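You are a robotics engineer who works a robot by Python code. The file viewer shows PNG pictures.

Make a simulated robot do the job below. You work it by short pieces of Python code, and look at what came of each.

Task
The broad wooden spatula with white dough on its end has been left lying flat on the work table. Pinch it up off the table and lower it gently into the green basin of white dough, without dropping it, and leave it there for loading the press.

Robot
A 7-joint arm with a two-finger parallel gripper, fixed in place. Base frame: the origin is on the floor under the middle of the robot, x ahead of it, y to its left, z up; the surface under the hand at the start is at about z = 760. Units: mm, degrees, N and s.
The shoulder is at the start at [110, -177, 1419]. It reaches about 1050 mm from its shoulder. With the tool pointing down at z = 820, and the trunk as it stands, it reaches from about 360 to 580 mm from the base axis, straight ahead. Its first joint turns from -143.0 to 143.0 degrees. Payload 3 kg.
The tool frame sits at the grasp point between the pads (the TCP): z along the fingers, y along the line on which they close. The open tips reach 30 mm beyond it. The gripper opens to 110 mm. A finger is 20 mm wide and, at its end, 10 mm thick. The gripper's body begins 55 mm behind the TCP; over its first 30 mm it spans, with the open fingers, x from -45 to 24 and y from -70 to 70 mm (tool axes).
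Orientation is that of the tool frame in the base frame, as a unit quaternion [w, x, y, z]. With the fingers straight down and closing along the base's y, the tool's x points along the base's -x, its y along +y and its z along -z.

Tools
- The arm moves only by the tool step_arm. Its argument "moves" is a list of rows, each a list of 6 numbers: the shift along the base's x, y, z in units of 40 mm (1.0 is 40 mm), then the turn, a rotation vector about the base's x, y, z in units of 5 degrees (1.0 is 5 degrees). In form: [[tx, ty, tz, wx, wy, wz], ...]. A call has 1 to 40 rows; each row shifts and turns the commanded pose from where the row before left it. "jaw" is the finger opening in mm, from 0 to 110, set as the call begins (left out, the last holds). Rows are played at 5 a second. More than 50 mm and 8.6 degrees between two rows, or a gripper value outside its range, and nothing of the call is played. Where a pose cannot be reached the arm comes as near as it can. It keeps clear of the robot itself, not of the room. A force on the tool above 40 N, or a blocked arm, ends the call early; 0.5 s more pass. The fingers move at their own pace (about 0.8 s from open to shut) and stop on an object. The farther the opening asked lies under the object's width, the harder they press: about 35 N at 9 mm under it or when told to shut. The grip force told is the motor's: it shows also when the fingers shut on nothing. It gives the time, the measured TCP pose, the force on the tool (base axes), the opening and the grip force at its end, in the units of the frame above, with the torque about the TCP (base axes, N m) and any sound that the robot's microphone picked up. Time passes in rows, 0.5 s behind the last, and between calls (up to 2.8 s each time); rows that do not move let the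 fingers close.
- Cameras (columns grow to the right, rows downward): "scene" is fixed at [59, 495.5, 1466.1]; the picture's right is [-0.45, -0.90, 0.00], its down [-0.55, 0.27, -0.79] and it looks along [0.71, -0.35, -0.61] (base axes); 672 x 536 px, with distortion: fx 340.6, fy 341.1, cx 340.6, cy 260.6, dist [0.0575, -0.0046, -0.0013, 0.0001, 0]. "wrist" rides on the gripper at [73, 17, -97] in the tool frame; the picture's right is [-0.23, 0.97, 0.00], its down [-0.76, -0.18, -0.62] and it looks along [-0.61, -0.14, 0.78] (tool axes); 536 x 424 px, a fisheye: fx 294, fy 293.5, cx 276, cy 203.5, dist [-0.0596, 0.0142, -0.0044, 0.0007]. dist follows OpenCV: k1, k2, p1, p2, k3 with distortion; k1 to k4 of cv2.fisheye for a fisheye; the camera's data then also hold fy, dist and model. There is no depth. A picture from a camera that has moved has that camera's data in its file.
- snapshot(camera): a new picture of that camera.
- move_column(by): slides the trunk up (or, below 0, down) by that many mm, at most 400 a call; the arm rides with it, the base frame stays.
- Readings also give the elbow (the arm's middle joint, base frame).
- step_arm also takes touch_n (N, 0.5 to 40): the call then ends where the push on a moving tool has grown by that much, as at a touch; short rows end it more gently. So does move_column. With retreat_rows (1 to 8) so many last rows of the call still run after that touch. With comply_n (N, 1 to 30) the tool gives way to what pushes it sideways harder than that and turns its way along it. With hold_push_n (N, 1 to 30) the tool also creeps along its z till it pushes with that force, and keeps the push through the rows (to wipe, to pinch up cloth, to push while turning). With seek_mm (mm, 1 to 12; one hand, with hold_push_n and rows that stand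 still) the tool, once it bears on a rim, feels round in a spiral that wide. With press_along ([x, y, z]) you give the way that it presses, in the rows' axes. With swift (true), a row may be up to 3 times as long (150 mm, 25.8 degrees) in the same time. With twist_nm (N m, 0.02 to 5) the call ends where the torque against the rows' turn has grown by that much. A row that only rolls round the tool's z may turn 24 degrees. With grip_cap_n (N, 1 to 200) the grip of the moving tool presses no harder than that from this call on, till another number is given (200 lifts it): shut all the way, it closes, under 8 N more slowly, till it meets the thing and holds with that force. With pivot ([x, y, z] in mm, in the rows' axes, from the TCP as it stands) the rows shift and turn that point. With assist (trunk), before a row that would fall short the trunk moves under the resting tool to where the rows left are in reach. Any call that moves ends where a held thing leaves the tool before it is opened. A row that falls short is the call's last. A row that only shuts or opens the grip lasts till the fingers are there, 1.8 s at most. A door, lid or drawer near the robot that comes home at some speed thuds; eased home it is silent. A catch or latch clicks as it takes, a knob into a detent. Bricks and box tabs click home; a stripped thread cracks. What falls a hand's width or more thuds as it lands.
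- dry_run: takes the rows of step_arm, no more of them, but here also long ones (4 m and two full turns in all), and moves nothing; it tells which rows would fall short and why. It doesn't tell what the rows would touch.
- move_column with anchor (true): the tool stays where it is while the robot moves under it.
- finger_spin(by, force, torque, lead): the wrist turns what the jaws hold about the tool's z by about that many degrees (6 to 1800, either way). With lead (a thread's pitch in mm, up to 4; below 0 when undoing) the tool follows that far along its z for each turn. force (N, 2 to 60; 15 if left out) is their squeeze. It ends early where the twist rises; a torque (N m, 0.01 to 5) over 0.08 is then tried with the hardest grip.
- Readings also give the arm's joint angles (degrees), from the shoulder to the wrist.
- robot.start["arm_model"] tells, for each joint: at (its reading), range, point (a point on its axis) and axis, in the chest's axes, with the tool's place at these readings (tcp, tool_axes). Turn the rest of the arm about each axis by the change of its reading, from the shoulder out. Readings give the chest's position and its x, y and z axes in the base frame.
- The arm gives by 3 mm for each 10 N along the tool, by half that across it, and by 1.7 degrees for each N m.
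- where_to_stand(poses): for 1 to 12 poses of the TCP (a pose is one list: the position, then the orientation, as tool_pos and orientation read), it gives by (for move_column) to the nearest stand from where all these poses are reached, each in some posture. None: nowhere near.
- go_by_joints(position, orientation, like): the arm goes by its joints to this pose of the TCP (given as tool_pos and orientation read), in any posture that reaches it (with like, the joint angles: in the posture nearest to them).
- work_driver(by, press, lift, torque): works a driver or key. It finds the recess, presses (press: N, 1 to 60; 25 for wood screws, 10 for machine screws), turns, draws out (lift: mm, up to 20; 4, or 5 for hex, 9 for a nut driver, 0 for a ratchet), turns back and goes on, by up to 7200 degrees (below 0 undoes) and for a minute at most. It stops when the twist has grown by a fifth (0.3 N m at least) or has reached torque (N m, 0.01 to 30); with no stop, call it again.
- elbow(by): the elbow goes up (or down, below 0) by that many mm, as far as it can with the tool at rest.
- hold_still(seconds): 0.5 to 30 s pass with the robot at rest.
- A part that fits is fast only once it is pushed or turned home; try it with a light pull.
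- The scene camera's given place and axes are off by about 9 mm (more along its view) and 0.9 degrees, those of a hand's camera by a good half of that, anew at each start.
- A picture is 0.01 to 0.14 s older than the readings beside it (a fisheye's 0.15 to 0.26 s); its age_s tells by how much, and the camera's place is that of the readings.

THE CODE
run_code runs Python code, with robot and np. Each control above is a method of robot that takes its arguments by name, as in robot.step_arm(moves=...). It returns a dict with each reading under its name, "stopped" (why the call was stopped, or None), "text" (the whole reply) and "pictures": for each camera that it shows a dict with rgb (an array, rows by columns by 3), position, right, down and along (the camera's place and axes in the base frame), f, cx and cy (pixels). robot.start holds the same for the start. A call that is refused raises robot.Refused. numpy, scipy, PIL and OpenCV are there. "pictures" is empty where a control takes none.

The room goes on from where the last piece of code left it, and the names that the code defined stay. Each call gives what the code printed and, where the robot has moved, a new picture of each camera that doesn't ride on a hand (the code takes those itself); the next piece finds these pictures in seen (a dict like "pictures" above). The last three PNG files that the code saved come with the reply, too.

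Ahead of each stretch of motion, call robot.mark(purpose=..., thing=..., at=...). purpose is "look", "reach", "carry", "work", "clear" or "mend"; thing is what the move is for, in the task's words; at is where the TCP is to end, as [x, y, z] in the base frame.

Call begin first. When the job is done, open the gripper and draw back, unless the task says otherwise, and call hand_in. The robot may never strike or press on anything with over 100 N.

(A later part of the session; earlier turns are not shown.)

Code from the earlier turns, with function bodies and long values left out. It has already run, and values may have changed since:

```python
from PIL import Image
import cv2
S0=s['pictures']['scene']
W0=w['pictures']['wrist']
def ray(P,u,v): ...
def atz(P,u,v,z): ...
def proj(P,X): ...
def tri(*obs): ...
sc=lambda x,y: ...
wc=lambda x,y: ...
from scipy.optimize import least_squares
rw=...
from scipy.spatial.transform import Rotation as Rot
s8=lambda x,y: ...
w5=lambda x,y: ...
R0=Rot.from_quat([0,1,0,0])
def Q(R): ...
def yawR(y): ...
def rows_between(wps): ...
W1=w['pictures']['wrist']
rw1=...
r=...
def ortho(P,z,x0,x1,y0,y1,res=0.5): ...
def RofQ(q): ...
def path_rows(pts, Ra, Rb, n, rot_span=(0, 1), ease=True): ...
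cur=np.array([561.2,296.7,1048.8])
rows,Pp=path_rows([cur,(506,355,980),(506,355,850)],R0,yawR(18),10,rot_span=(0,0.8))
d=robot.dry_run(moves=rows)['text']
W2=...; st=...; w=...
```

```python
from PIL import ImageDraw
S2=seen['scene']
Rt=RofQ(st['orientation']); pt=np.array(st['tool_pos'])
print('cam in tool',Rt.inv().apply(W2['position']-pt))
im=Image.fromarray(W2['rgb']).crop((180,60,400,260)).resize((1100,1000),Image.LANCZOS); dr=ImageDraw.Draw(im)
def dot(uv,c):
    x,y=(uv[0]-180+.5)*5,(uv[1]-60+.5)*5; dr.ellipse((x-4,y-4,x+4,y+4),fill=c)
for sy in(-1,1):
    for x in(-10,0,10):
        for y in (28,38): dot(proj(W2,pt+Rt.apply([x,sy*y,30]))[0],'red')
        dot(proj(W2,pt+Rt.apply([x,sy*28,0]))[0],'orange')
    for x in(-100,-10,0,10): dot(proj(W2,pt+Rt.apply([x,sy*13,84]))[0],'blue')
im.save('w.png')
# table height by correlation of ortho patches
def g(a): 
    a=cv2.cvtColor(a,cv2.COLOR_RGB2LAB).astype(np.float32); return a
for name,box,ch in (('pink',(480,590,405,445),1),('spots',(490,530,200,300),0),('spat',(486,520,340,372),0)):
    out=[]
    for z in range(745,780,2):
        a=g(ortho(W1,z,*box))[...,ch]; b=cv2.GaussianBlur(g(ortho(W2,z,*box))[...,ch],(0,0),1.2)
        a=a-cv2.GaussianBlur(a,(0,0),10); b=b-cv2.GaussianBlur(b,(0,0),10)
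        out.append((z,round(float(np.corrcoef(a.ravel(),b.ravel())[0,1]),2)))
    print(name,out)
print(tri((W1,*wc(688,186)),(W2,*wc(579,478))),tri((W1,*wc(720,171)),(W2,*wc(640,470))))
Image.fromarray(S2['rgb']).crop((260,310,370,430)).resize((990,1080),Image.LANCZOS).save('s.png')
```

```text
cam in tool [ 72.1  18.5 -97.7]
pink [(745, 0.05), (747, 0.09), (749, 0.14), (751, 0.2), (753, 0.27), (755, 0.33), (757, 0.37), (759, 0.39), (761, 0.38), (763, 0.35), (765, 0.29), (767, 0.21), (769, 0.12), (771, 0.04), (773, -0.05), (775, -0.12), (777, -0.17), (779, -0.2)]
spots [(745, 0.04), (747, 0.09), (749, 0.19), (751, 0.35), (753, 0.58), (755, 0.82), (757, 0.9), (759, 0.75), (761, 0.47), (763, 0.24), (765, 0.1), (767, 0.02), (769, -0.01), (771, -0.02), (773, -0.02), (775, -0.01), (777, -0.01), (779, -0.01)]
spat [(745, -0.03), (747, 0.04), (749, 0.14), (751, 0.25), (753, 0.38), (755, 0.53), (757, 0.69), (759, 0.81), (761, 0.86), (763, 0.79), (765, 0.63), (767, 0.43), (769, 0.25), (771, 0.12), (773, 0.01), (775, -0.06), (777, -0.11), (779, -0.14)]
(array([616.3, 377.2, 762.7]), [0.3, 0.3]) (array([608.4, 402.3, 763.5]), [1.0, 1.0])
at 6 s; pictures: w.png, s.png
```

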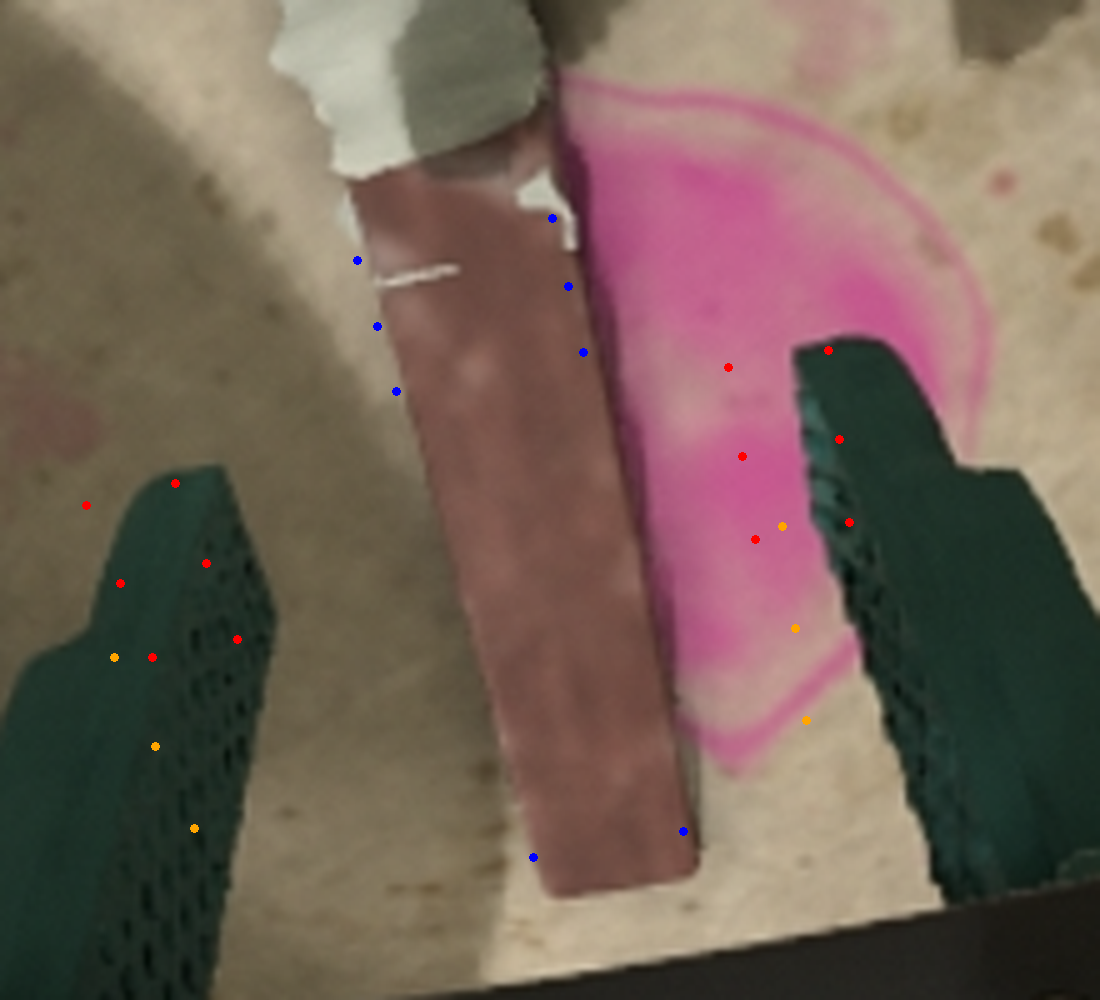

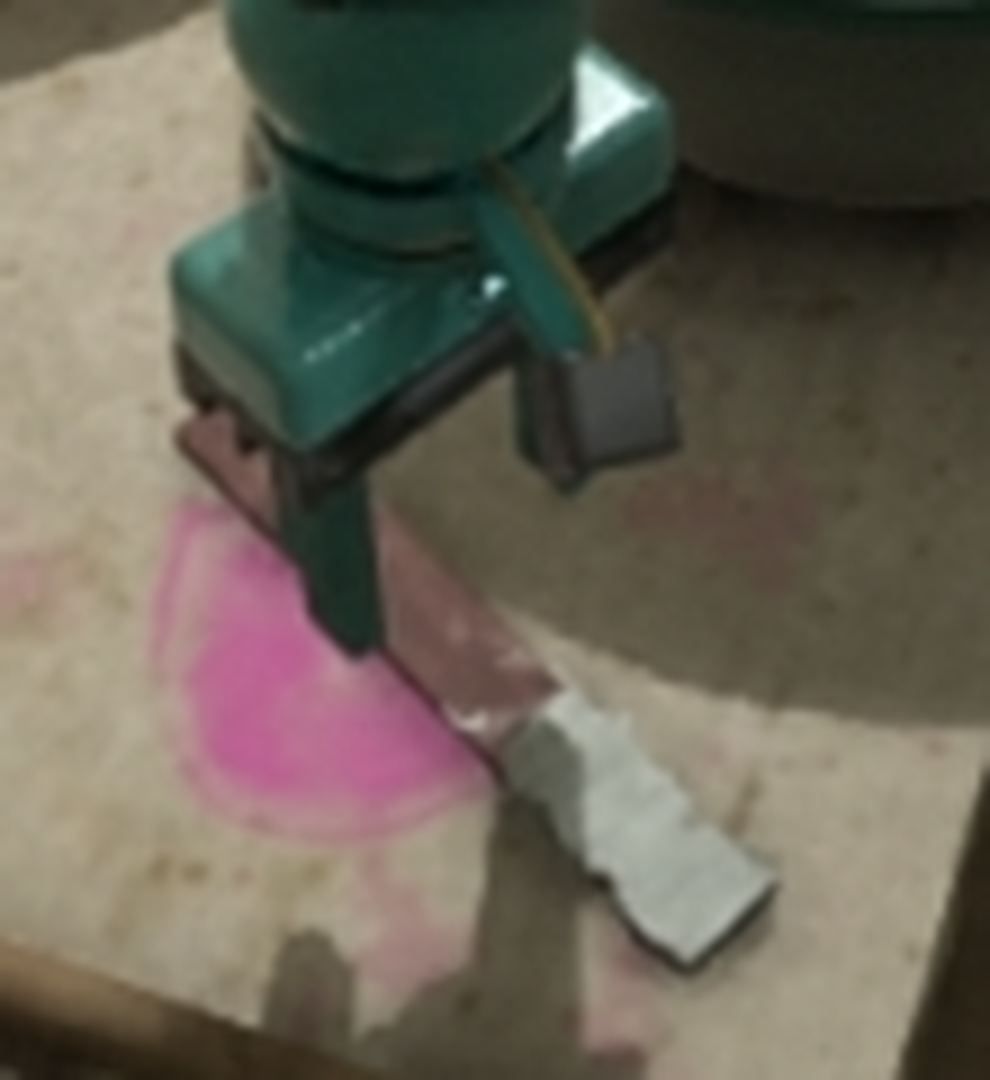

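```python
c5=lambda x,y:(180+(x+.5)/5-.5,60+(y+.5)/5-.5)
def corr(P,c):
    M=np.stack([P['right'],P['down'],P['along']],1)
    M2=M@Rot.from_rotvec(np.radians(c[3:6])).as_matrix()
    Pn=dict(P); Pn.update(position=P['position']+M@c[:3],right=M2[:,0],down=M2[:,1],along=M2[:,2]); return Pn
# automatic table matches through ortho views
def matches(Pa,Pb,z,box,res=0.5,h=24,sr=14,thr=0.8,blur=1.2):
    A=g(ortho(Pa,z,*box,res))[...,0]; B=cv2.GaussianBlur(g(ortho(Pb,z,*box,res))[...,0],(0,0),blur); out=[]
    for i in range(h+sr,A.shape[0]-h-sr,30):
        for j in range(h+sr,A.shape[1]-h-sr,30):
            T=A[i-h:i+h+1,j-h:j+h+1]; Sx=B[i-h-sr:i+h+sr+1,j-h-sr:j+h+sr+1]
            if T.min()<40 or Sx.min()<40 or T.std()>12: continue
            T=T-cv2.GaussianBlur(A,(0,0),8)[i-h:i+h+1,j-h:j+h+1]; Sx=Sx-cv2.GaussianBlur(B,(0,0),8)[i-h-sr:i+h+sr+1,j-h-sr:j+h+sr+1]
            m=cv2.matchTemplate(Sx,T,cv2.TM_CCOEFF_NORMED); _,mx,_,(a,b)=cv2.minMaxLoc(m)
            if mx>thr and 0<a<2*sr and 0<b<2*sr:
                Xa=[box[1]-i*res,box[3]-j*res,z]; Xb=[box[1]-(i+b-sr)*res,box[3]-(j+a-sr)*res,z]
                out.append((Pa,proj(Pa,Xa)[0],Pb,proj(Pb,Xb)[0]))
    return out
Ms=matches(W1,W2,757,(470,720,150,600))+matches(W0,W1,757,(470,780,150,700)); print(len(Ms))
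fing=[((10,-1),(222,466)),((-10,-1),(275,612)),((10,1),(793,350)),((-10,1),(812,520))]
def res(c):
    e=[*(c[:3]/3.5),*(c[3:6]/0.35),c[7]/0.6,c[8]/1.0]
    P=corr(W2,c)
    for (x,sy),uv in fing: e+=list((proj(P,pt+Rt.apply([x*(1+c[8]/10),sy*(28+c[7]),30]))[0]-c5(*uv))/2.0)
    for Pa,ua,Pb,ub in Ms: e+=list((atz(corr(Pa,c),*ua,c[6])-atz(corr(Pb,c),*ub,c[6]))[:2]/3)
    return np.array(e)
fit=least_squares(res,np.r_[np.zeros(6),757,0,0],loss='soft_l1'); cw=fit.x; print(cw.round(2).tolist(),fit.fun[:16])
Wc=corr(W2,cw); zt=cw[6]+5
E=[atz(Wc,*c5(*p),zt) for p in [(385,300),(575,275),(548,895),(697,872),(335,175),(545,105)]]
print(np.array(E)); a=(E[0]+E[1])/2;b=(E[2]+E[3])/2
print(a,b,np.degrees(np.arctan2(*(b-a)[[1,0]])),np.array([Rt.inv().apply(e-pt) for e in E]))
```

```text
370
[-1.9, 1.4, 0.78, -0.12, -1.27, 1.01, 755.73, 0.36, -0.33] [-0.5  0.4  0.2 -0.4 -3.6  2.9  0.6 -0.3 -0.5  0.7  0.5  1.2 -1.6 -0.4
 -0.6 -0.7]
[[509.3 337.9 760.7]
 [504.1 363.5 760.7]
 [621.5 369.1 760.7]
 [614.3 395.5 760.7]
 [491.1 330.8 760.7]
 [479.9 357.7 760.7]]
[506.7 350.7 760.7] [617.9 382.3 760.7] 15.878755183117654 [[   1.   -17.3   89.3]
 [  -1.9    8.7   89.3]
 [-115.4  -21.9   88.8]
 [-116.6    5.4   88.8]
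 [  20.5  -18.5   89.3]
 [  22.9   10.6   89.4]]
at 6 s; pictures: none, as the robot has not moved
```

```python
robot.mark(purpose='reach',thing='wooden spatula with white dough',at=[508,351,788])
dxy=np.array([508.3,351.0])-pt[:2]
rows=[[dxy[0]/8/40,dxy[1]/8/40,-4.9/40,0,0,-0.8/8/5]]*8+[[0,0,-d/40,0,0,0] for d in [4.9,4.9,3.5,2.5,1.5]+[1.0]*12]
st=robot.step_arm(moves=[[float(x) for x in q] for q in rows],jaw=46,touch_n=3); print(st['text'])
w=robot.snapshot(camera='wrist'); W3=w['pictures']['wrist']
Image.fromarray(W3['rgb']).resize((1072,848),Image.LANCZOS).save('w.png')
```

```text
t: 10.0
tool_pos: [508.1, 350.8, 790.1]
orientation: [-0.002, -0.148, 0.989, -0.001]
contact_force: [-0.5, -0.1, 0.2]
ft_torque: [-0.01, -0.01, 0.01]
finger_gap: 46.1
finger_force: 0.1
joint angles: [-23.0, 30.8, -20.5, -1.5, 1.5, -28.6, 46.8]
elbow: [415.8, 161.9, 1087.0]
joints allow a turn about the tool's z of: [140.0, -210.0]
trunk travel left (down, up): [-565.0, 325.0]
chest position: [2.6, 0.4, 1172.5]
chest axes: [[1.0, 0.0, -0.0017], [0.0, 1.0, -0.0003], [0.0017, 0.0003, 1.0]]
stopped in row 19: the force on the tool changed by as much as was asked; the commanded pose now lies on the row's line, as far along as the tool got
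at 10 s; pictures: scene, w.png
```

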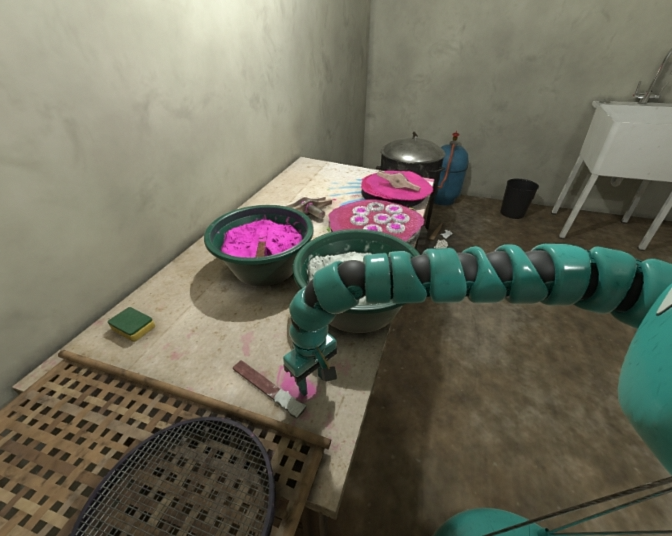

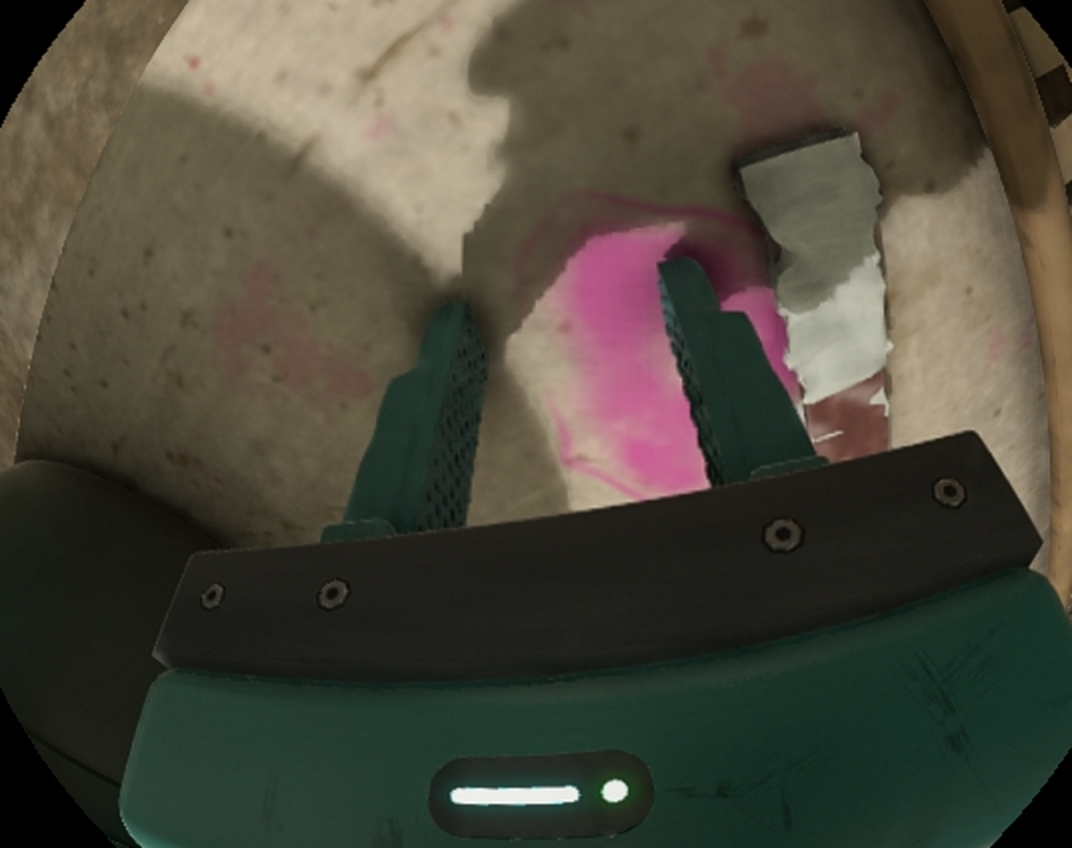

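```python
S3=robot.snapshot(camera='scene')['pictures']['scene']; W3b=robot.snapshot(camera='wrist')['pictures']['wrist']
print(np.abs(W3b['rgb'].astype(int)-W3['rgb']).mean())
pt3=np.array(st['tool_pos']); Rt3=RofQ(st['orientation'])
# refit, now with the table height known from the touch
Ms2=Ms+matches(W2,W3,759,(440,600,200,330),blur=0.8)
def res2(c):
    e=[*(c[:3]/3.5),*(c[3:6]/0.35),c[7]/0.6,c[8]/1.0,(c[6]-760)/0.5]
    P=corr(W2,c)
    for (x,sy),uv in fing: e+=list((proj(P,pt+Rt.apply([x*(1+c[8]/10),sy*(28+c[7]),30]))[0]-c5(*uv))/2.0)
    for Pa,ua,Pb,ub in Ms2[::3]: e+=list((atz(corr(Pa,c),*ua,c[6])-atz(corr(Pb,c),*ub,c[6]))[:2]/8)
    return np.array(e)
fit=least_squares(res2,np.r_[np.zeros(6),760,0,0]); cw2=fit.x; print(cw2.round(2).tolist(),fit.fun[:17])
for c in (cw,cw2):
    Wc=corr(W3,c)
    print(np.array([atz(Wc,*wc(*p),c[6]+5) for p in [(739,170),(856,133),(804,404),(815,442),(885,372),(888,448)]]))
old=[(391,729),(358,752),(625,950),(583,987)]
print('old scene',np.array([atz(S0,*sc(*p),765) for p in old]))
Wc=corr(W2,cw2); print('old wrist',np.array([atz(Wc,*c5(*p),765) for p in [(385,300),(575,275),(548,895),(697,872),(335,175),(545,105)]]))
Image.fromarray(np.hstack([ortho(P,765,370,720,290,540) for P in (S0,S3)])).save('o.png')
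Image.fromarray(np.hstack([ortho(corr(P,cw2),765,370,720,290,540) for P in (W2,W3b)])).save('o2.png')
Image.fromarray(S3['rgb']).crop((215,320,355,450)).resize((1120,1040),Image.LANCZOS).save('s.png')
```

```text
2.441964704777997
[-4.63, 1.96, -0.23, -0.06, -0.24, -0.05, 759.94, 0.53, -0.33] [-1.3  0.6 -0.1 -0.2 -0.7 -0.1  0.9 -0.3 -0.1  0.1 -0.1  0.5  0.6 -0.8
  0.1 -0.3 -0.3]
[[466.  386.6 760.7]
 [451.1 414.8 760.7]
 [531.8 421.2 760.7]
 [546.6 430.3 760.7]
 [518.4 445.9 760.7]
 [548.8 461.1 760.7]]
[[464.  383.8 764.9]
 [448.8 411.1 764.9]
 [527.4 419.3 764.9]
 [541.6 428.6 764.9]
 [513.7 443.1 764.9]
 [543.  458.7 764.9]]
old scene [[596.  376.4 765. ]
 [588.9 400.  765. ]
 [403.9 311.3 765. ]
 [395.9 340.2 765. ]]
old wrist [[508.  337.7 765. ]
 [502.3 362.7 765. ]
 [617.3 371.2 765. ]
 [609.7 396.9 765. ]
 [490.3 330.2 765. ]
 [478.7 356.4 765. ]]
at 10 s; pictures: o.png, o2.png, s.png
```

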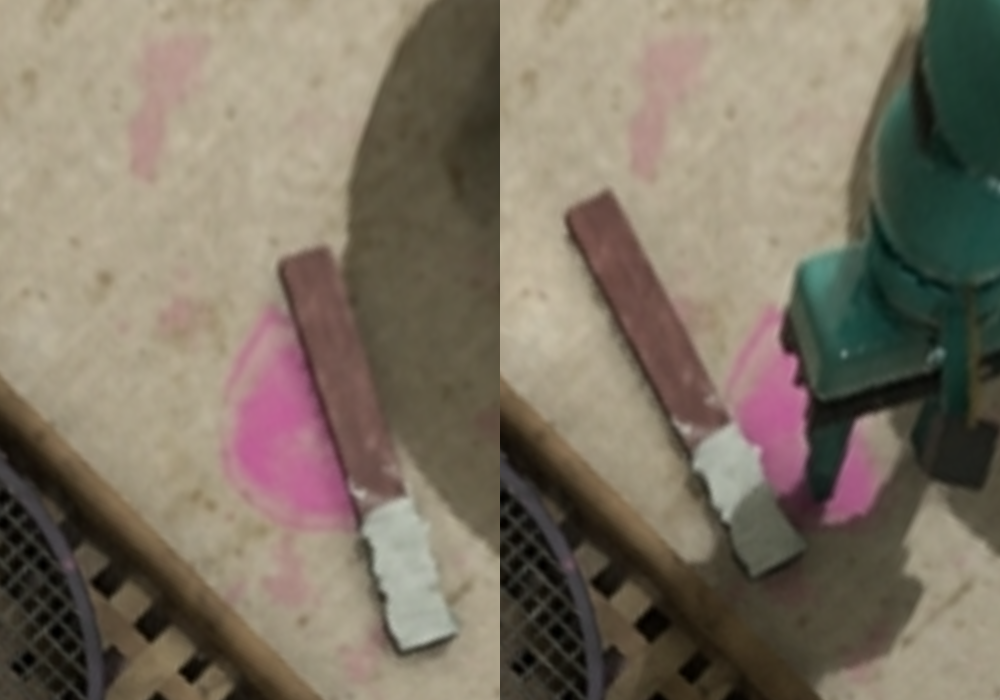

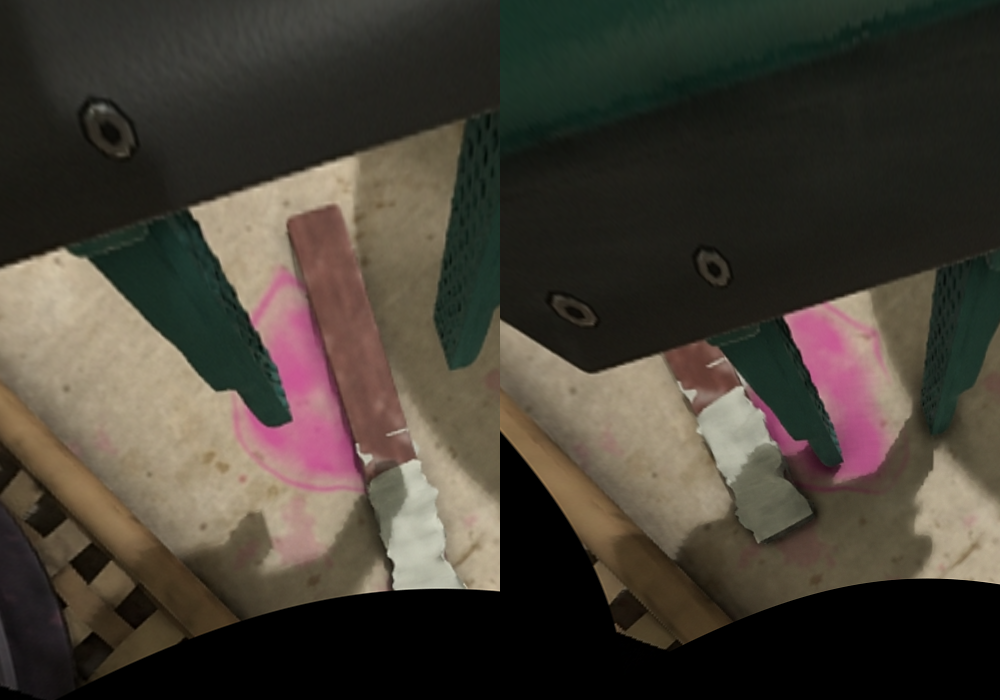

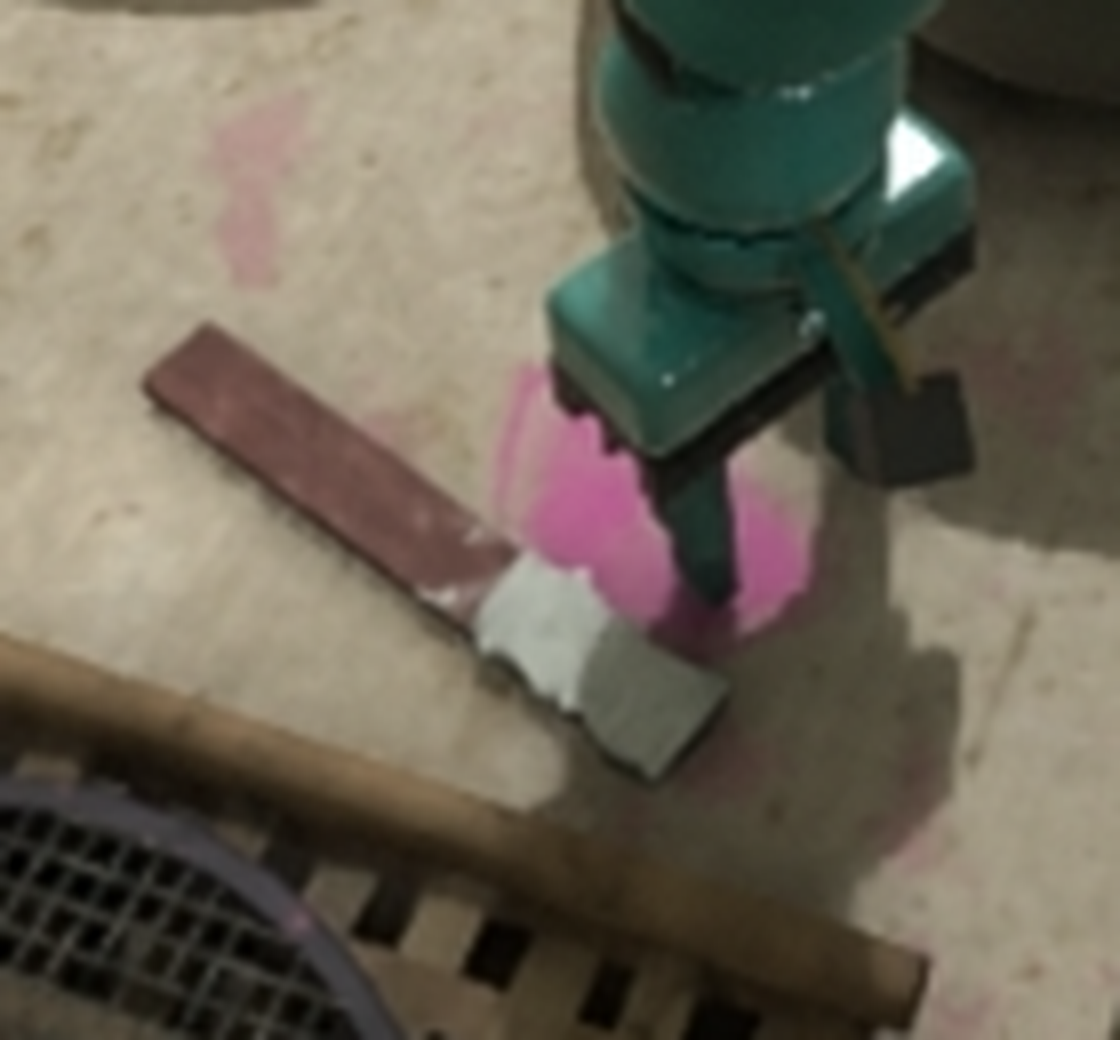

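```python
G=np.array([544.,444.,790.])
rows,Pp=path_rows([pt3,pt3+[0,0,52],G+[0,0,58],G+[0,0,20]],Rt3,yawR(27.2),10,rot_span=(0.15,0.85))
print(Pp); d=robot.dry_run(moves=rows+[[0,0,-0.6,0,0,0]])['text']; print(d)
if 'every row' in d:
    robot.mark(purpose='mend',thing='wooden spatula with white dough',at=G.tolist())
    st=robot.step_arm(moves=rows); print(st['text'])
    W4=robot.snapshot(camera='wrist')['pictures']['wrist']
    pt4=np.array(st['tool_pos']); Rt4=RofQ(st['orientation'])
    im=Image.fromarray(W4['rgb']).resize((1072,848),Image.LANCZOS); dr=ImageDraw.Draw(im)
    for sy in(-1,1):
        for x in(-60,-10,0,10):
            u,v=(proj(corr(W4,cw2),pt4+Rt4.apply([x,sy*13,pt4[2]-765]))[0]+.5)*2; dr.ellipse((u-2,v-2,u+2,v+2),fill='blue')
    im.save('w.png')
```

```text
[[508.1 350.8 790.1]
 [508.3 351.2 795.9]
 [509.4 354.1 806. ]
 [512.5 362.2 817.6]
 [517.7 375.7 827.2]
 [524.2 392.5 833. ]
 [531.  410.2 834.4]
 [537.1 426.2 831.5]
 [541.7 437.9 824.5]
 [543.7 443.2 815.8]
 [544.  444.  810. ]]
would fall short: row 5, 6, 7, 8, 9, 11 (row 5: the arm can't take that pose from this posture; short by 7.0 mm and 1.0 degrees; no clear posture reaches the last pose from here; it does with the tool turned by [29.0, -9.0, 0.0] degrees about the base axes; with assist the robot looks for a place from which the rows are in reach)
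at 10 s; pictures: scene
```

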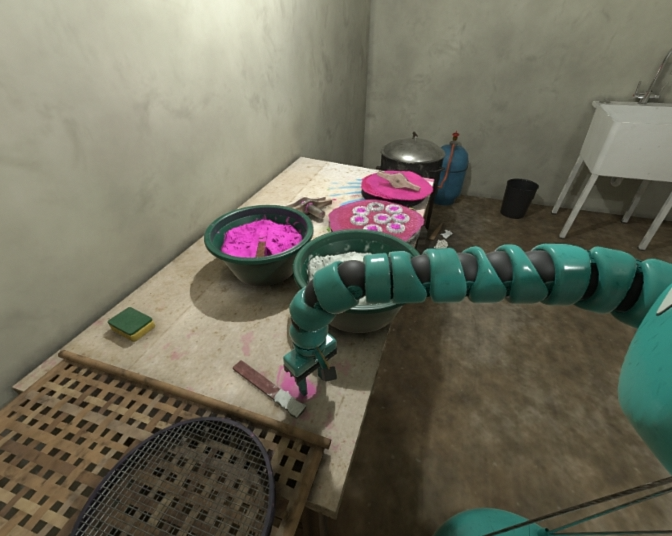

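```python
ax=np.array([np.cos(np.radians(27.2)),np.sin(np.radians(27.2)),0]); ay=np.array([-ax[1],ax[0],0])
def gR(pitch,roll=0,yaw=27.2):
    # pitch>0: fingers point outward along the spatula; roll>0: fingers point to the left
    a=np.array([np.cos(np.radians(yaw)),np.sin(np.radians(yaw)),0]); b=np.array([-a[1],a[0],0])
    return Rot.from_rotvec(a*np.radians(roll))*Rot.from_rotvec(-b*np.radians(pitch))*yawR(yaw)
for s_ in (0,-20,-50):
  for pitch,roll in ((0,0),(10,0),(20,0),(30,0),(45,0),(20,5),(20,10)):
    R=gR(pitch,roll); p=np.array([544,444,760.])+s_*ax-R.apply([0,0,30])
    print(s_,pitch,roll,p,R.apply([0,0,1]),robot.where_to_stand(poses=[[*map(float,p),*Q(R)]])['text'])
```

```text
0 0 0 [544. 444. 790.] [ 0.  0. -1.] by: None
0 10 0 [539.4 441.6 789.5] [ 0.2  0.1 -1. ] by: None
0 20 0 [534.9 439.3 788.2] [ 0.3  0.2 -0.9] by: -200.0
0 30 0 [530.7 437.1 786. ] [ 0.4  0.2 -0.9] by: -100.0
0 45 0 [525.1 434.3 781.2] [ 0.6  0.3 -0.7] by: -100.0
0 20 5 [536.  437.1 788.1] [ 0.3  0.2 -0.9] by: -200.0
0 20 10 [537.1 435.  787.8] [ 0.2  0.3 -0.9] by: -200.0
-20 0 0 [526.2 434.9 790. ] [ 0.  0. -1.] by: None
-20 10 0 [521.6 432.5 789.5] [ 0.2  0.1 -1. ] by: -100.0
-20 20 0 [517.1 430.2 788.2] [ 0.3  0.2 -0.9] by: -200.0
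-20 30 0 [512.9 428.  786. ] [ 0.4  0.2 -0.9] by: -100.0
-20 45 0 [507.3 425.2 781.2] [ 0.6  0.3 -0.7] by: 0.0
-20 20 5 [518.2 428.  788.1] [ 0.3  0.2 -0.9] by: -100.0
-20 20 10 [519.3 425.8 787.8] [ 0.2  0.3 -0.9] by: -100.0
-50 0 0 [499.5 421.1 790. ] [ 0.  0. -1.] by: None
-50 10 0 [494.9 418.8 789.5] [ 0.2  0.1 -1. ] by: -200.0
-50 20 0 [490.4 416.5 788.2] [ 0.3  0.2 -0.9] by: -100.0
-50 30 0 [486.2 414.3 786. ] [ 0.4  0.2 -0.9] by: 0.0
-50 45 0 [480.7 411.4 781.2] [ 0.6  0.3 -0.7] by: 0.0
-50 20 5 [491.5 414.3 788.1] [ 0.3  0.2 -0.9] by: -100.0
-50 20 10 [492.6 412.1 787.8] [ 0.2  0.3 -0.9] by: 0.0
at 10 s; pictures: scene
```

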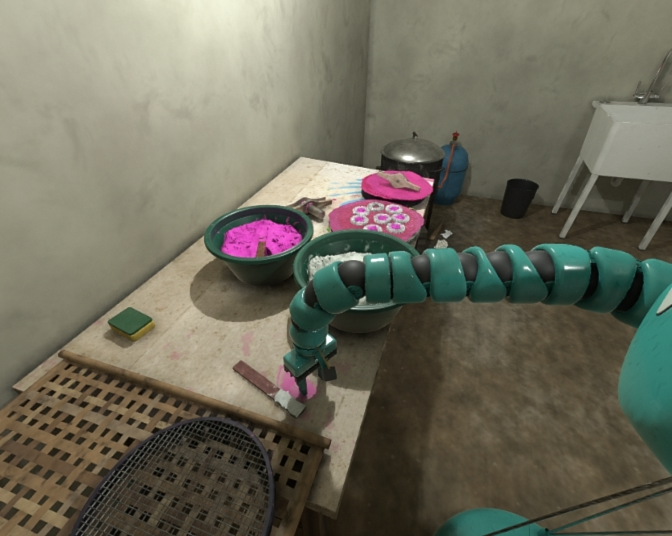

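```python
def gpos(pitch,s_=0,roll=0):
    R=gR(pitch,roll); th=np.radians(pitch)
    # lowest tip corner on the table, 4 mm before the grasp point
    return np.array([544,444,760.])+(s_-4)*ax-R.apply([10,0,30]),R
for off in (40,80,120,160,200):
  for pitch in (10,15,20,25,30):
    p,R=gpos(pitch); o=np.array([0,0,off])
    wps=[(pt3,Rt3),(pt3+[0,0,30]+o,Rt3),(p+o+[0,0,30],R),(p+o,R)]
    print(off,pitch,p,robot.dry_run(moves=rows_between(wps))['text'][:135])
```

```text
40 10 [544.6 444.3 791.3] would fall short: row 2, 3 (row 2: the arm can't take that pose from this posture; short by 36.0 mm and 5.0 degrees; no clear posture r
40 15 [542.1 443.  791.6] would fall short: row 2, 3 (row 2: the arm can't take that pose from this posture; short by 6.0 mm and 1.0 degrees; no clear posture re
40 20 [539.7 441.8 791.6] every row is in reach
40 25 [537.2 440.5 791.4] every row is in reach
40 30 [534.8 439.3 791. ] every row is in reach
80 10 [544.6 444.3 791.3] would fall short: row 2, 3 (row 2: the arm can't take that pose from this posture; short by 35.0 mm and 5.0 degrees; no clear posture r
80 15 [542.1 443.  791.6] would fall short: row 3 (row 3: the arm can't take that pose from this posture; short by 10.0 mm and 0.0 degrees; no clear posture reac
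80 20 [539.7 441.8 791.6] every row is in reach
80 25 [537.2 440.5 791.4] every row is in reach
80 30 [534.8 439.3 791. ] every row is in reach
120 10 [544.6 444.3 791.3] would fall short: row 2, 3 (row 2: the arm can't take that pose from this posture; short by 39.0 mm and 6.0 degrees; no clear posture r
120 15 [542.1 443.  791.6] would fall short: row 2, 3 (row 2: the arm can't take that pose from this posture; short by 5.0 mm and 1.0 degrees; no clear posture re
120 20 [539.7 441.8 791.6] every row is in reach
120 25 [537.2 440.5 791.4] every row is in reach
120 30 [534.8 439.3 791. ] every row is in reach
160 10 [544.6 444.3 791.3] would fall short: row 2, 3 (row 2: the arm can't take that pose from this posture; short by 46.0 mm and 7.0 degrees; no clear posture r
160 15 [542.1 443.  791.6] would fall short: row 2, 3 (row 2: the arm can't take that pose from this posture; short by 17.0 mm and 3.0 degrees; no clear posture r
160 20 [539.7 441.8 791.6] every row is in reach
160 25 [537.2 440.5 791.4] every row is in reach
160 30 [534.8 439.3 791. ] every row is in reach
200 10 [544.6 444.3 791.3] would fall short: row 2, 3 (row 2: joint 2 at its end (1 is at the shoulder); short by 58.0 mm and 8.0 degrees; no clear posture reache
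200 15 [542.1 443.  791.6] would fall short: row 2, 3 (row 2: joint 2 at its end (1 is at the shoulder); short by 32.0 mm and 6.0 degrees; no clear posture reache
200 20 [539.7 441.8 791.6] every row is in reach
200 25 [537.2 440.5 791.4] every row is in reach
200 30 [534.8 439.3 791. ] every row is in reach
at 10 s; pictures: scene
```

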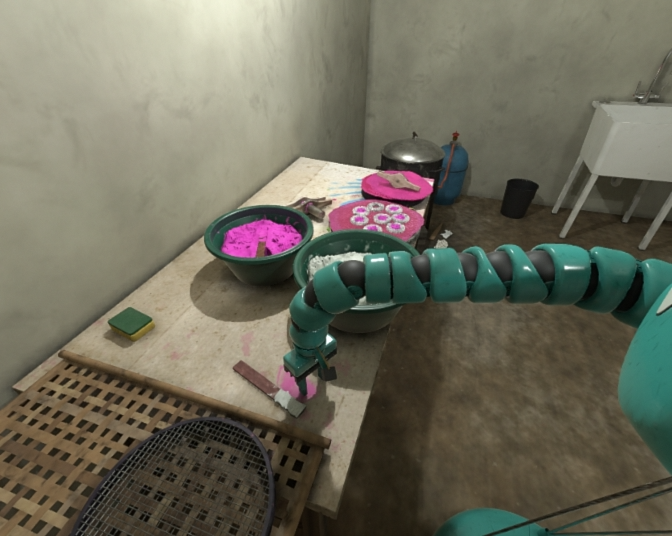

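```python
for off in (0,):
  for pitch in (18,20,21,22,23,25,28):
    p,R=gpos(pitch); o=np.array([0,0,off])
    wps=[(pt3,Rt3),(pt3+[0,0,30]+o,Rt3),(p+o+[0,0,30],R),(p+o+[0,0,-3],R)]
    print(off,pitch,p,robot.dry_run(moves=rows_between(wps))['text'][:300])
for yy in (27.2,-20,-50,70,100):
    p,R=gpos(23)
    wps=[(pt3,Rt3),(pt3+[0,0,30],Rt3),(p+[0,0,30],R),(p,R),(p+[0,-10,100],R),((570,370,960),R),((715,150,960),gR(23,0,yy)),((715,150,870),gR(23,0,yy)),((690,150,1000),gR(23,0,yy))]
    print(yy,robot.dry_run(moves=rows_between(wps))['text'][:300])
```

```text
0 18 [540.7 442.3 791.6] every row is in reach
0 20 [539.7 441.8 791.6] every row is in reach
0 21 [539.2 441.5 791.6] every row is in reach
0 22 [538.7 441.3 791.6] every row is in reach
0 23 [538.2 441.  791.5] every row is in reach
0 25 [537.2 440.5 791.4] every row is in reach
0 28 [535.8 439.8 791.2] every row is in reach
27.2 every row is in reach
-20 every row is in reach
-50 every row is in reach
70 every row is in reach
100 every row is in reach
at 10 s; pictures: scene
```

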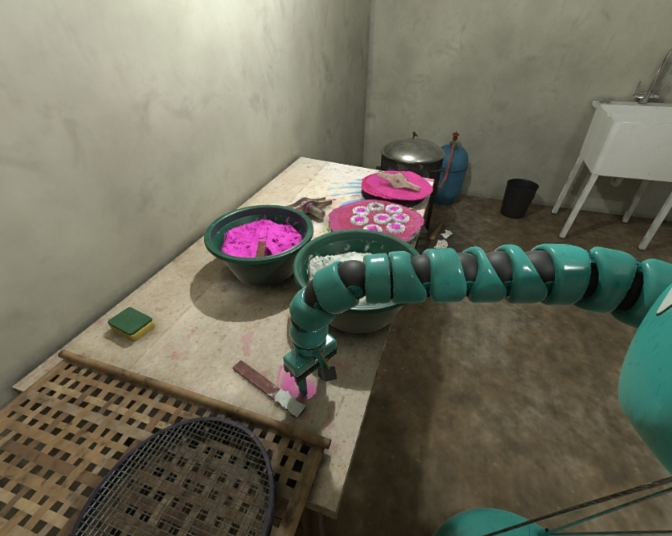

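```python
G,RG=gpos(20)
rows,Pp=path_rows([pt3,pt3+[0,0,52],G+[0,0,56],G+[0,0,17]],Rt3,RG,11,rot_span=(0.05,0.72))
print(Pp); d=robot.dry_run(moves=rows+[[0,0,-0.5,0,0,0]])['text']; print(d)
def overlay(W,s):
    p=np.array(s['tool_pos']); R=RofQ(s['orientation'])
    im=Image.fromarray(W['rgb']).resize((1072,848),Image.LANCZOS); dr=ImageDraw.Draw(im)
    c=p+R.apply([10,0,30]); c[2]=765; b=R.apply([0,1,0]); a=np.cross(b,[0,0,1])
    for sy in(-1,1):
        for x in(-60,0,10,60,100):
            u,v=(proj(corr(W,cw2),c+a*x+b*sy*13)[0]+.5)*2; dr.ellipse((u-2,v-2,u+2,v+2),fill='blue')
    im.save('w.png')
if 'every row' in d:
    robot.mark(purpose='mend',thing='wooden spatula with white dough',at=G.tolist())
    st=robot.step_arm(moves=rows); print(st['text'])
    W4=robot.snapshot(camera='wrist')['pictures']['wrist']; overlay(W4,st)
```

```text
[[508.1 350.8 790.1]
 [508.2 351.1 795.1]
 [508.9 353.1 803.7]
 [510.9 359.  814.2]
 [514.6 369.6 823.8]
 [519.5 383.8 830.6]
 [525.  399.6 833.8]
 [530.4 415.2 833.3]
 [535.1 428.6 829. ]
 [538.2 437.6 821.5]
 [539.5 441.2 813.6]
 [539.7 441.8 808.6]]
every row is in reach
t: 12.7
tool_pos: [536.6, 442.8, 806.7]
orientation: [0.17, -0.232, 0.957, 0.043]
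contact_force: [0.4, 1.3, -1.1]
ft_torque: [-0.01, -0.02, -0.01]
finger_gap: 46.1
finger_force: 0.0
joint angles: [-39.9, 29.7, -13.2, -0.4, -13.6, -23.9, 41.4]
elbow: [371.5, 210.7, 1072.0]
joints allow a turn about the tool's z of: [140.0, -210.0]
trunk travel left (down, up): [-565.0, 325.0]
chest position: [2.4, 0.7, 1171.8]
chest axes: [[1.0, 0.0, -0.0015], [0.0, 1.0, -0.0006], [0.0015, 0.0006, 1.0]]
at 13 s; pictures: scene, w.png
```

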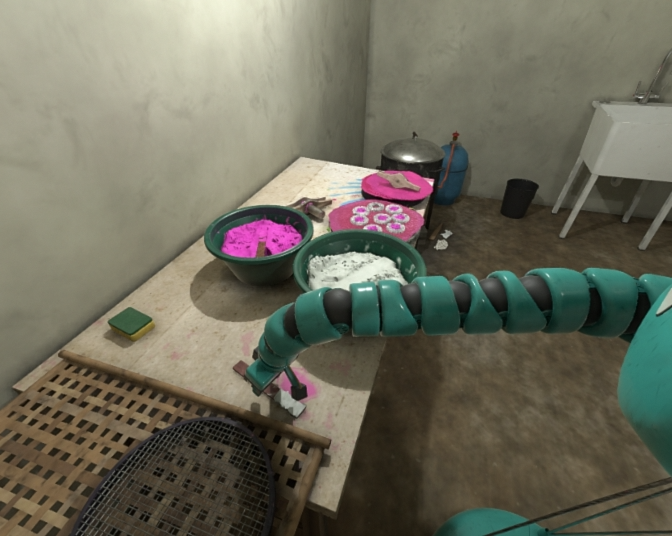

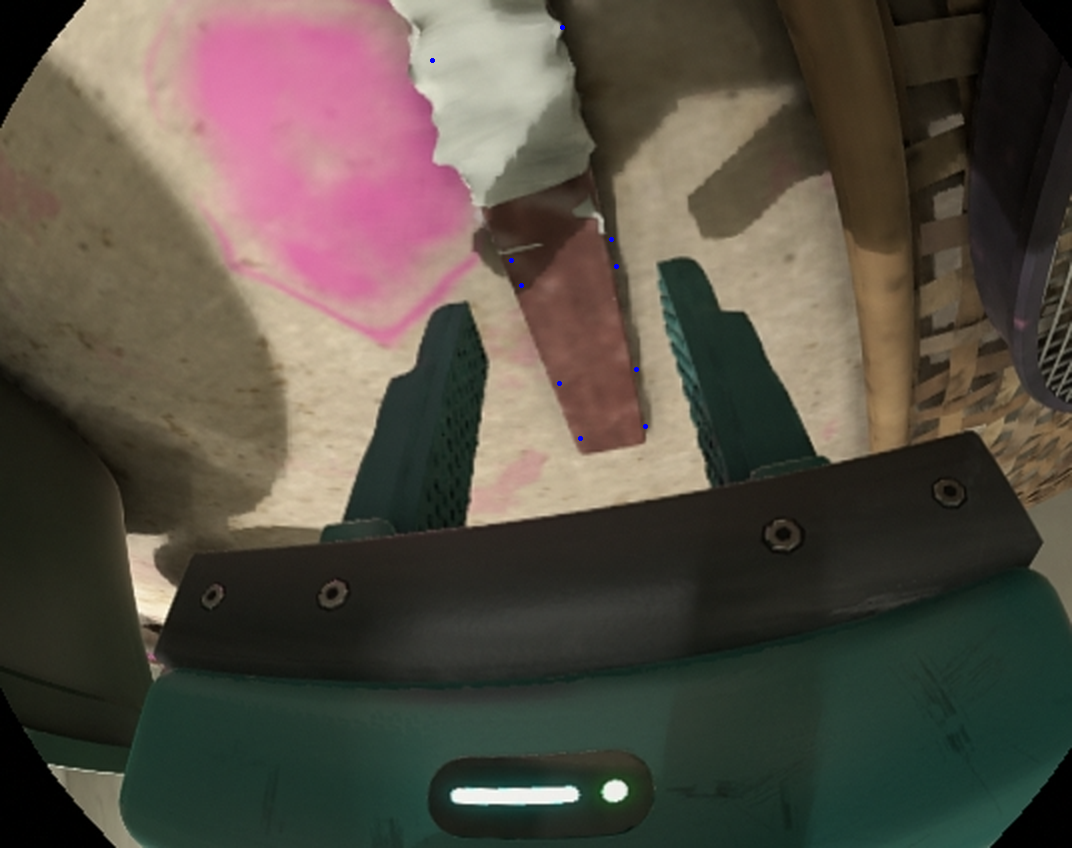

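```python
robot.mark(purpose='reach',thing='wooden spatula with white dough',at=[539,442,791.5])
dxy=(1.5*ax-1.0*ay)[:2]
rows=[[dxy[0]/3/40,dxy[1]/3/40,-d/40,0,0,0] for d in (3.5,4,3)]+[[0,0,-d/40,0,0,0] for d in [2,1.3]+[1.0]*6]
st=robot.step_arm(moves=[[float(x) for x in q] for q in rows],touch_n=3); print(st['text'])
W5=robot.snapshot(camera='wrist')['pictures']['wrist']; overlay(W5,st)
print(RofQ(st['orientation']).as_matrix().round(3).tolist())
```

```text
t: 15.2
tool_pos: [540.7, 441.7, 791.2]
orientation: [0.17, -0.233, 0.957, 0.043]
contact_force: [0.0, 0.2, -0.1]
ft_torque: [-0.01, -0.01, -0.02]
finger_gap: 46.1
finger_force: 0.0
joint angles: [-42.5, 29.1, -11.2, -0.3, -14.0, -23.5, 40.3]
elbow: [371.5, 214.7, 1061.8]
joints allow a turn about the tool's z of: [140.0, -210.0]
trunk travel left (down, up): [-564.0, 326.0]
chest position: [2.4, 0.7, 1171.8]
chest axes: [[1.0, 0.0, -0.0015], [0.0, 1.0, -0.0006], [0.0015, 0.0006, 1.0]]
stopped in row 10: the force on the tool changed by as much as was asked; the commanded pose now lies on the row's line, as far along as the tool got
[[-0.834, -0.46, 0.305], [-0.431, 0.888, 0.161], [-0.345, 0.003, -0.939]]
at 15 s; pictures: scene, w.png
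```

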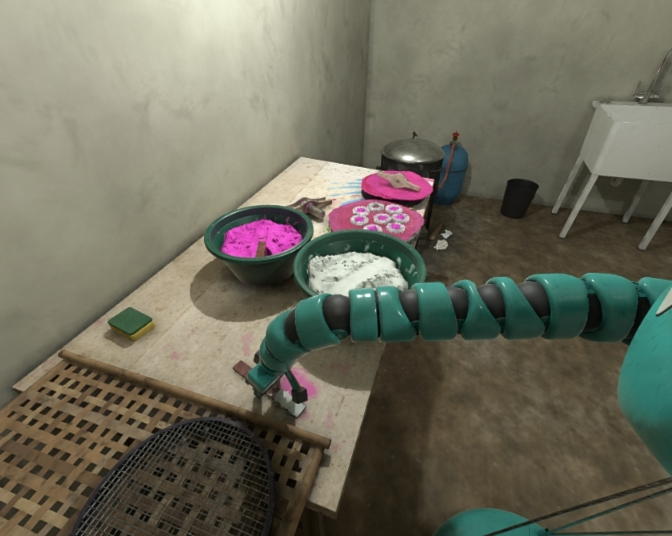

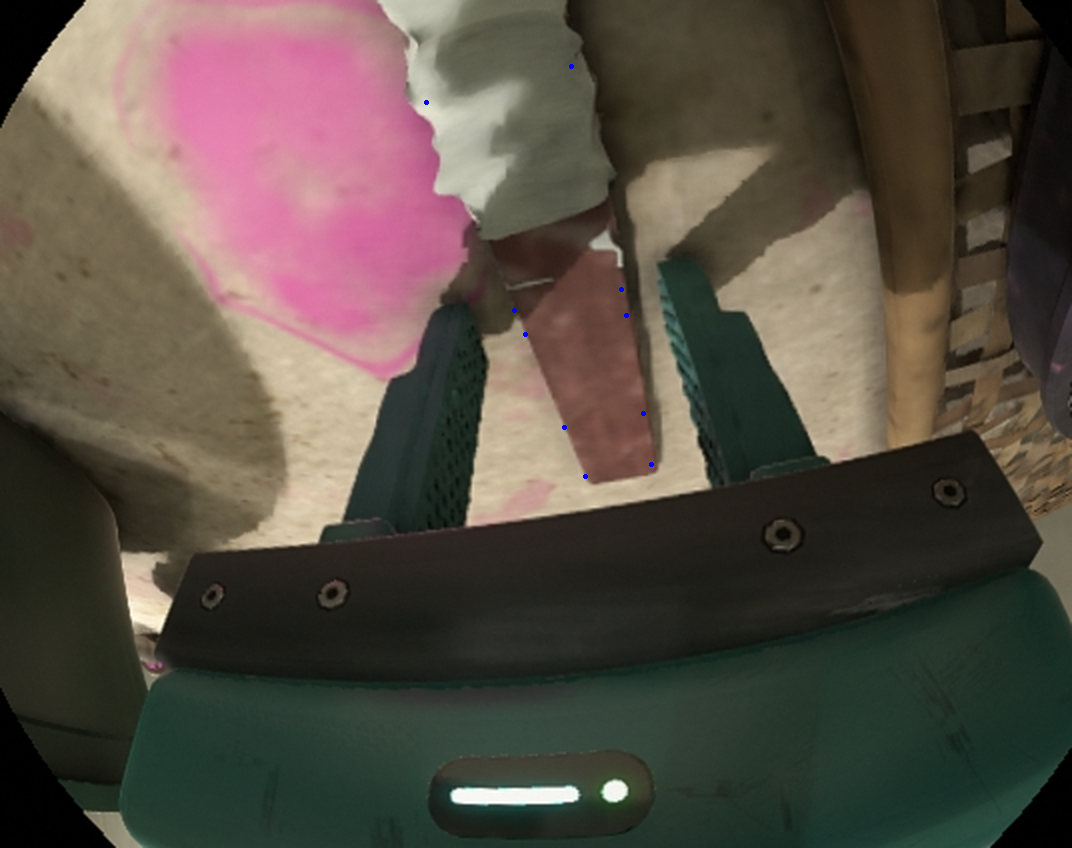

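```python
robot.mark(purpose='reach',thing='wooden spatula with white dough',at=st['tool_pos'])
st=robot.step_arm(moves=[[0,0,0,0,0,0]],jaw=0,grip_cap_n=25); print(st['text'])
W6=robot.snapshot(camera='wrist')['pictures']['wrist']; overlay(W6,st); st6=st
# dough height map by plane sweep between the first two wrist pictures
A,B=corr(W0,cw2),corr(W1,cw2); box=(530,880,-50,310)
zs=np.arange(780,900,2.); sc_=[]
def hp(a): a=g(a)[...,0]; return cv2.GaussianBlur(a,(0,0),1)-cv2.GaussianBlur(a,(0,0),6)
for z in zs:
    a=hp(ortho(A,z,*box,1.)); b=hp(ortho(B,z,*box,1.)); f=lambda x:cv2.GaussianBlur(x,(0,0),9)
    sc_.append(f(a*b)/np.sqrt(f(a*a)*f(b*b)+1e-3))
sc_=np.array(sc_); Z=zs[sc_.argmax(0)]; C=sc_.max(0)
print('x\\y ',' '.join('%4d'%(310-j) for j in range(30,340,20)))
for i in range(30,330,20): print(880-i,' ',' '.join(('%4d'%Z[i,j] if C[i,j]>0.75 else '   .') for j in range(30,340,20)))
for z in (895,900,905,910):
  for P,pts in((A,rw),(B,rw1)):
    X=np.array([atz(P,*wc(*p),z) for p in pts])
    ff=least_squares(lambda c:np.hypot(X[:,0]-c[0],X[:,1]-c[1])-c[2],[600,100,150]); print(z,ff.x)
Image.fromarray(np.hstack([ortho(P,850,*box,0.5) for P in (A,B)])).save('o.png')
```

```text
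t: 16.3
tool_pos: [542.1, 441.9, 791.7]
orientation: [0.168, -0.233, 0.957, 0.042]
contact_force: [1.2, 0.0, 0.2]
mean force: [0.27, 0.2, 0.09]
ft_torque: [0.03, -0.05, 0.02]
finger_gap: 26.8
finger_force: 22.6
joint angles: [-44.0, 29.1, -10.2, -0.2, -13.6, -23.6, 39.5]
elbow: [368.1, 212.9, 1061.8]
joints allow a turn about the tool's z of: [140.0, -210.0]
trunk travel left (down, up): [-564.0, 326.0]
chest position: [2.3, 0.1, 1172.2]
chest axes: [[1.0, 0.0, -0.0015], [0.0, 1.0, -0.0006], [0.0015, 0.0006, 1.0]]
x\y   280  260  240  220  200  180  160  140  120  100   80   60   40   20    0  -20
850      .    .    .    .    .    .    .    .  810  814  822    .    .    .  820    .
830      .    .    .    .    .    .    .    .    .    .    .    .  842  780  780    .
810      .    .    .    .    .    .    .    .    .    .    .  842  842  800    .    .
790      .  828  862    .  848  844  842  842  844  848  848  846  844    .    .    .
770      .  850  854  852  850  844  840  844  846  850    .  858  852    .    .    .
750    870  854  852  852  850  848  846  848  852    .    .    .    .    .    .    .
730    874  860  852  852  846  840  846  848    .    .    .    .    .    .    .  864
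710      .  850  848  848  842  838  840    .    .    .    .    .    .    .    .  852
690      .  848  850  848  842  844    .    .    .    .    .    .    .    .  846  844
670      .  856  850  848  846  842    .    .    .    .    .    .    .  848  844  854
650    898    .  860  848  846  844  812    .    .    .    .    .  846  846  844  878
630    898    .    .  852  850    .  808  800  786  780    .  844  842  844  844  876
610    898    .    .    .    .    .    .    .    .    .  846  846  840  838  842    .
590    898  898    .    .    .    .    .    .    .  810  818  844  840    .    .    .
570      .  898  898    .    .    .    .    .    .  826  828  848  870    .    .    .
895 [704.2 121.2 183. ]
895 [708.4 119.  187.6]
900 [701.6 123.5 180.8]
900 [704.  122.8 183.9]
905 [699.  125.8 178.6]
905 [699.6 126.6 180.1]
910 [696.3 128.1 176.3]
910 [695.2 130.4 176.4]
at 16 s; pictures: scene, w.png, o.png
```

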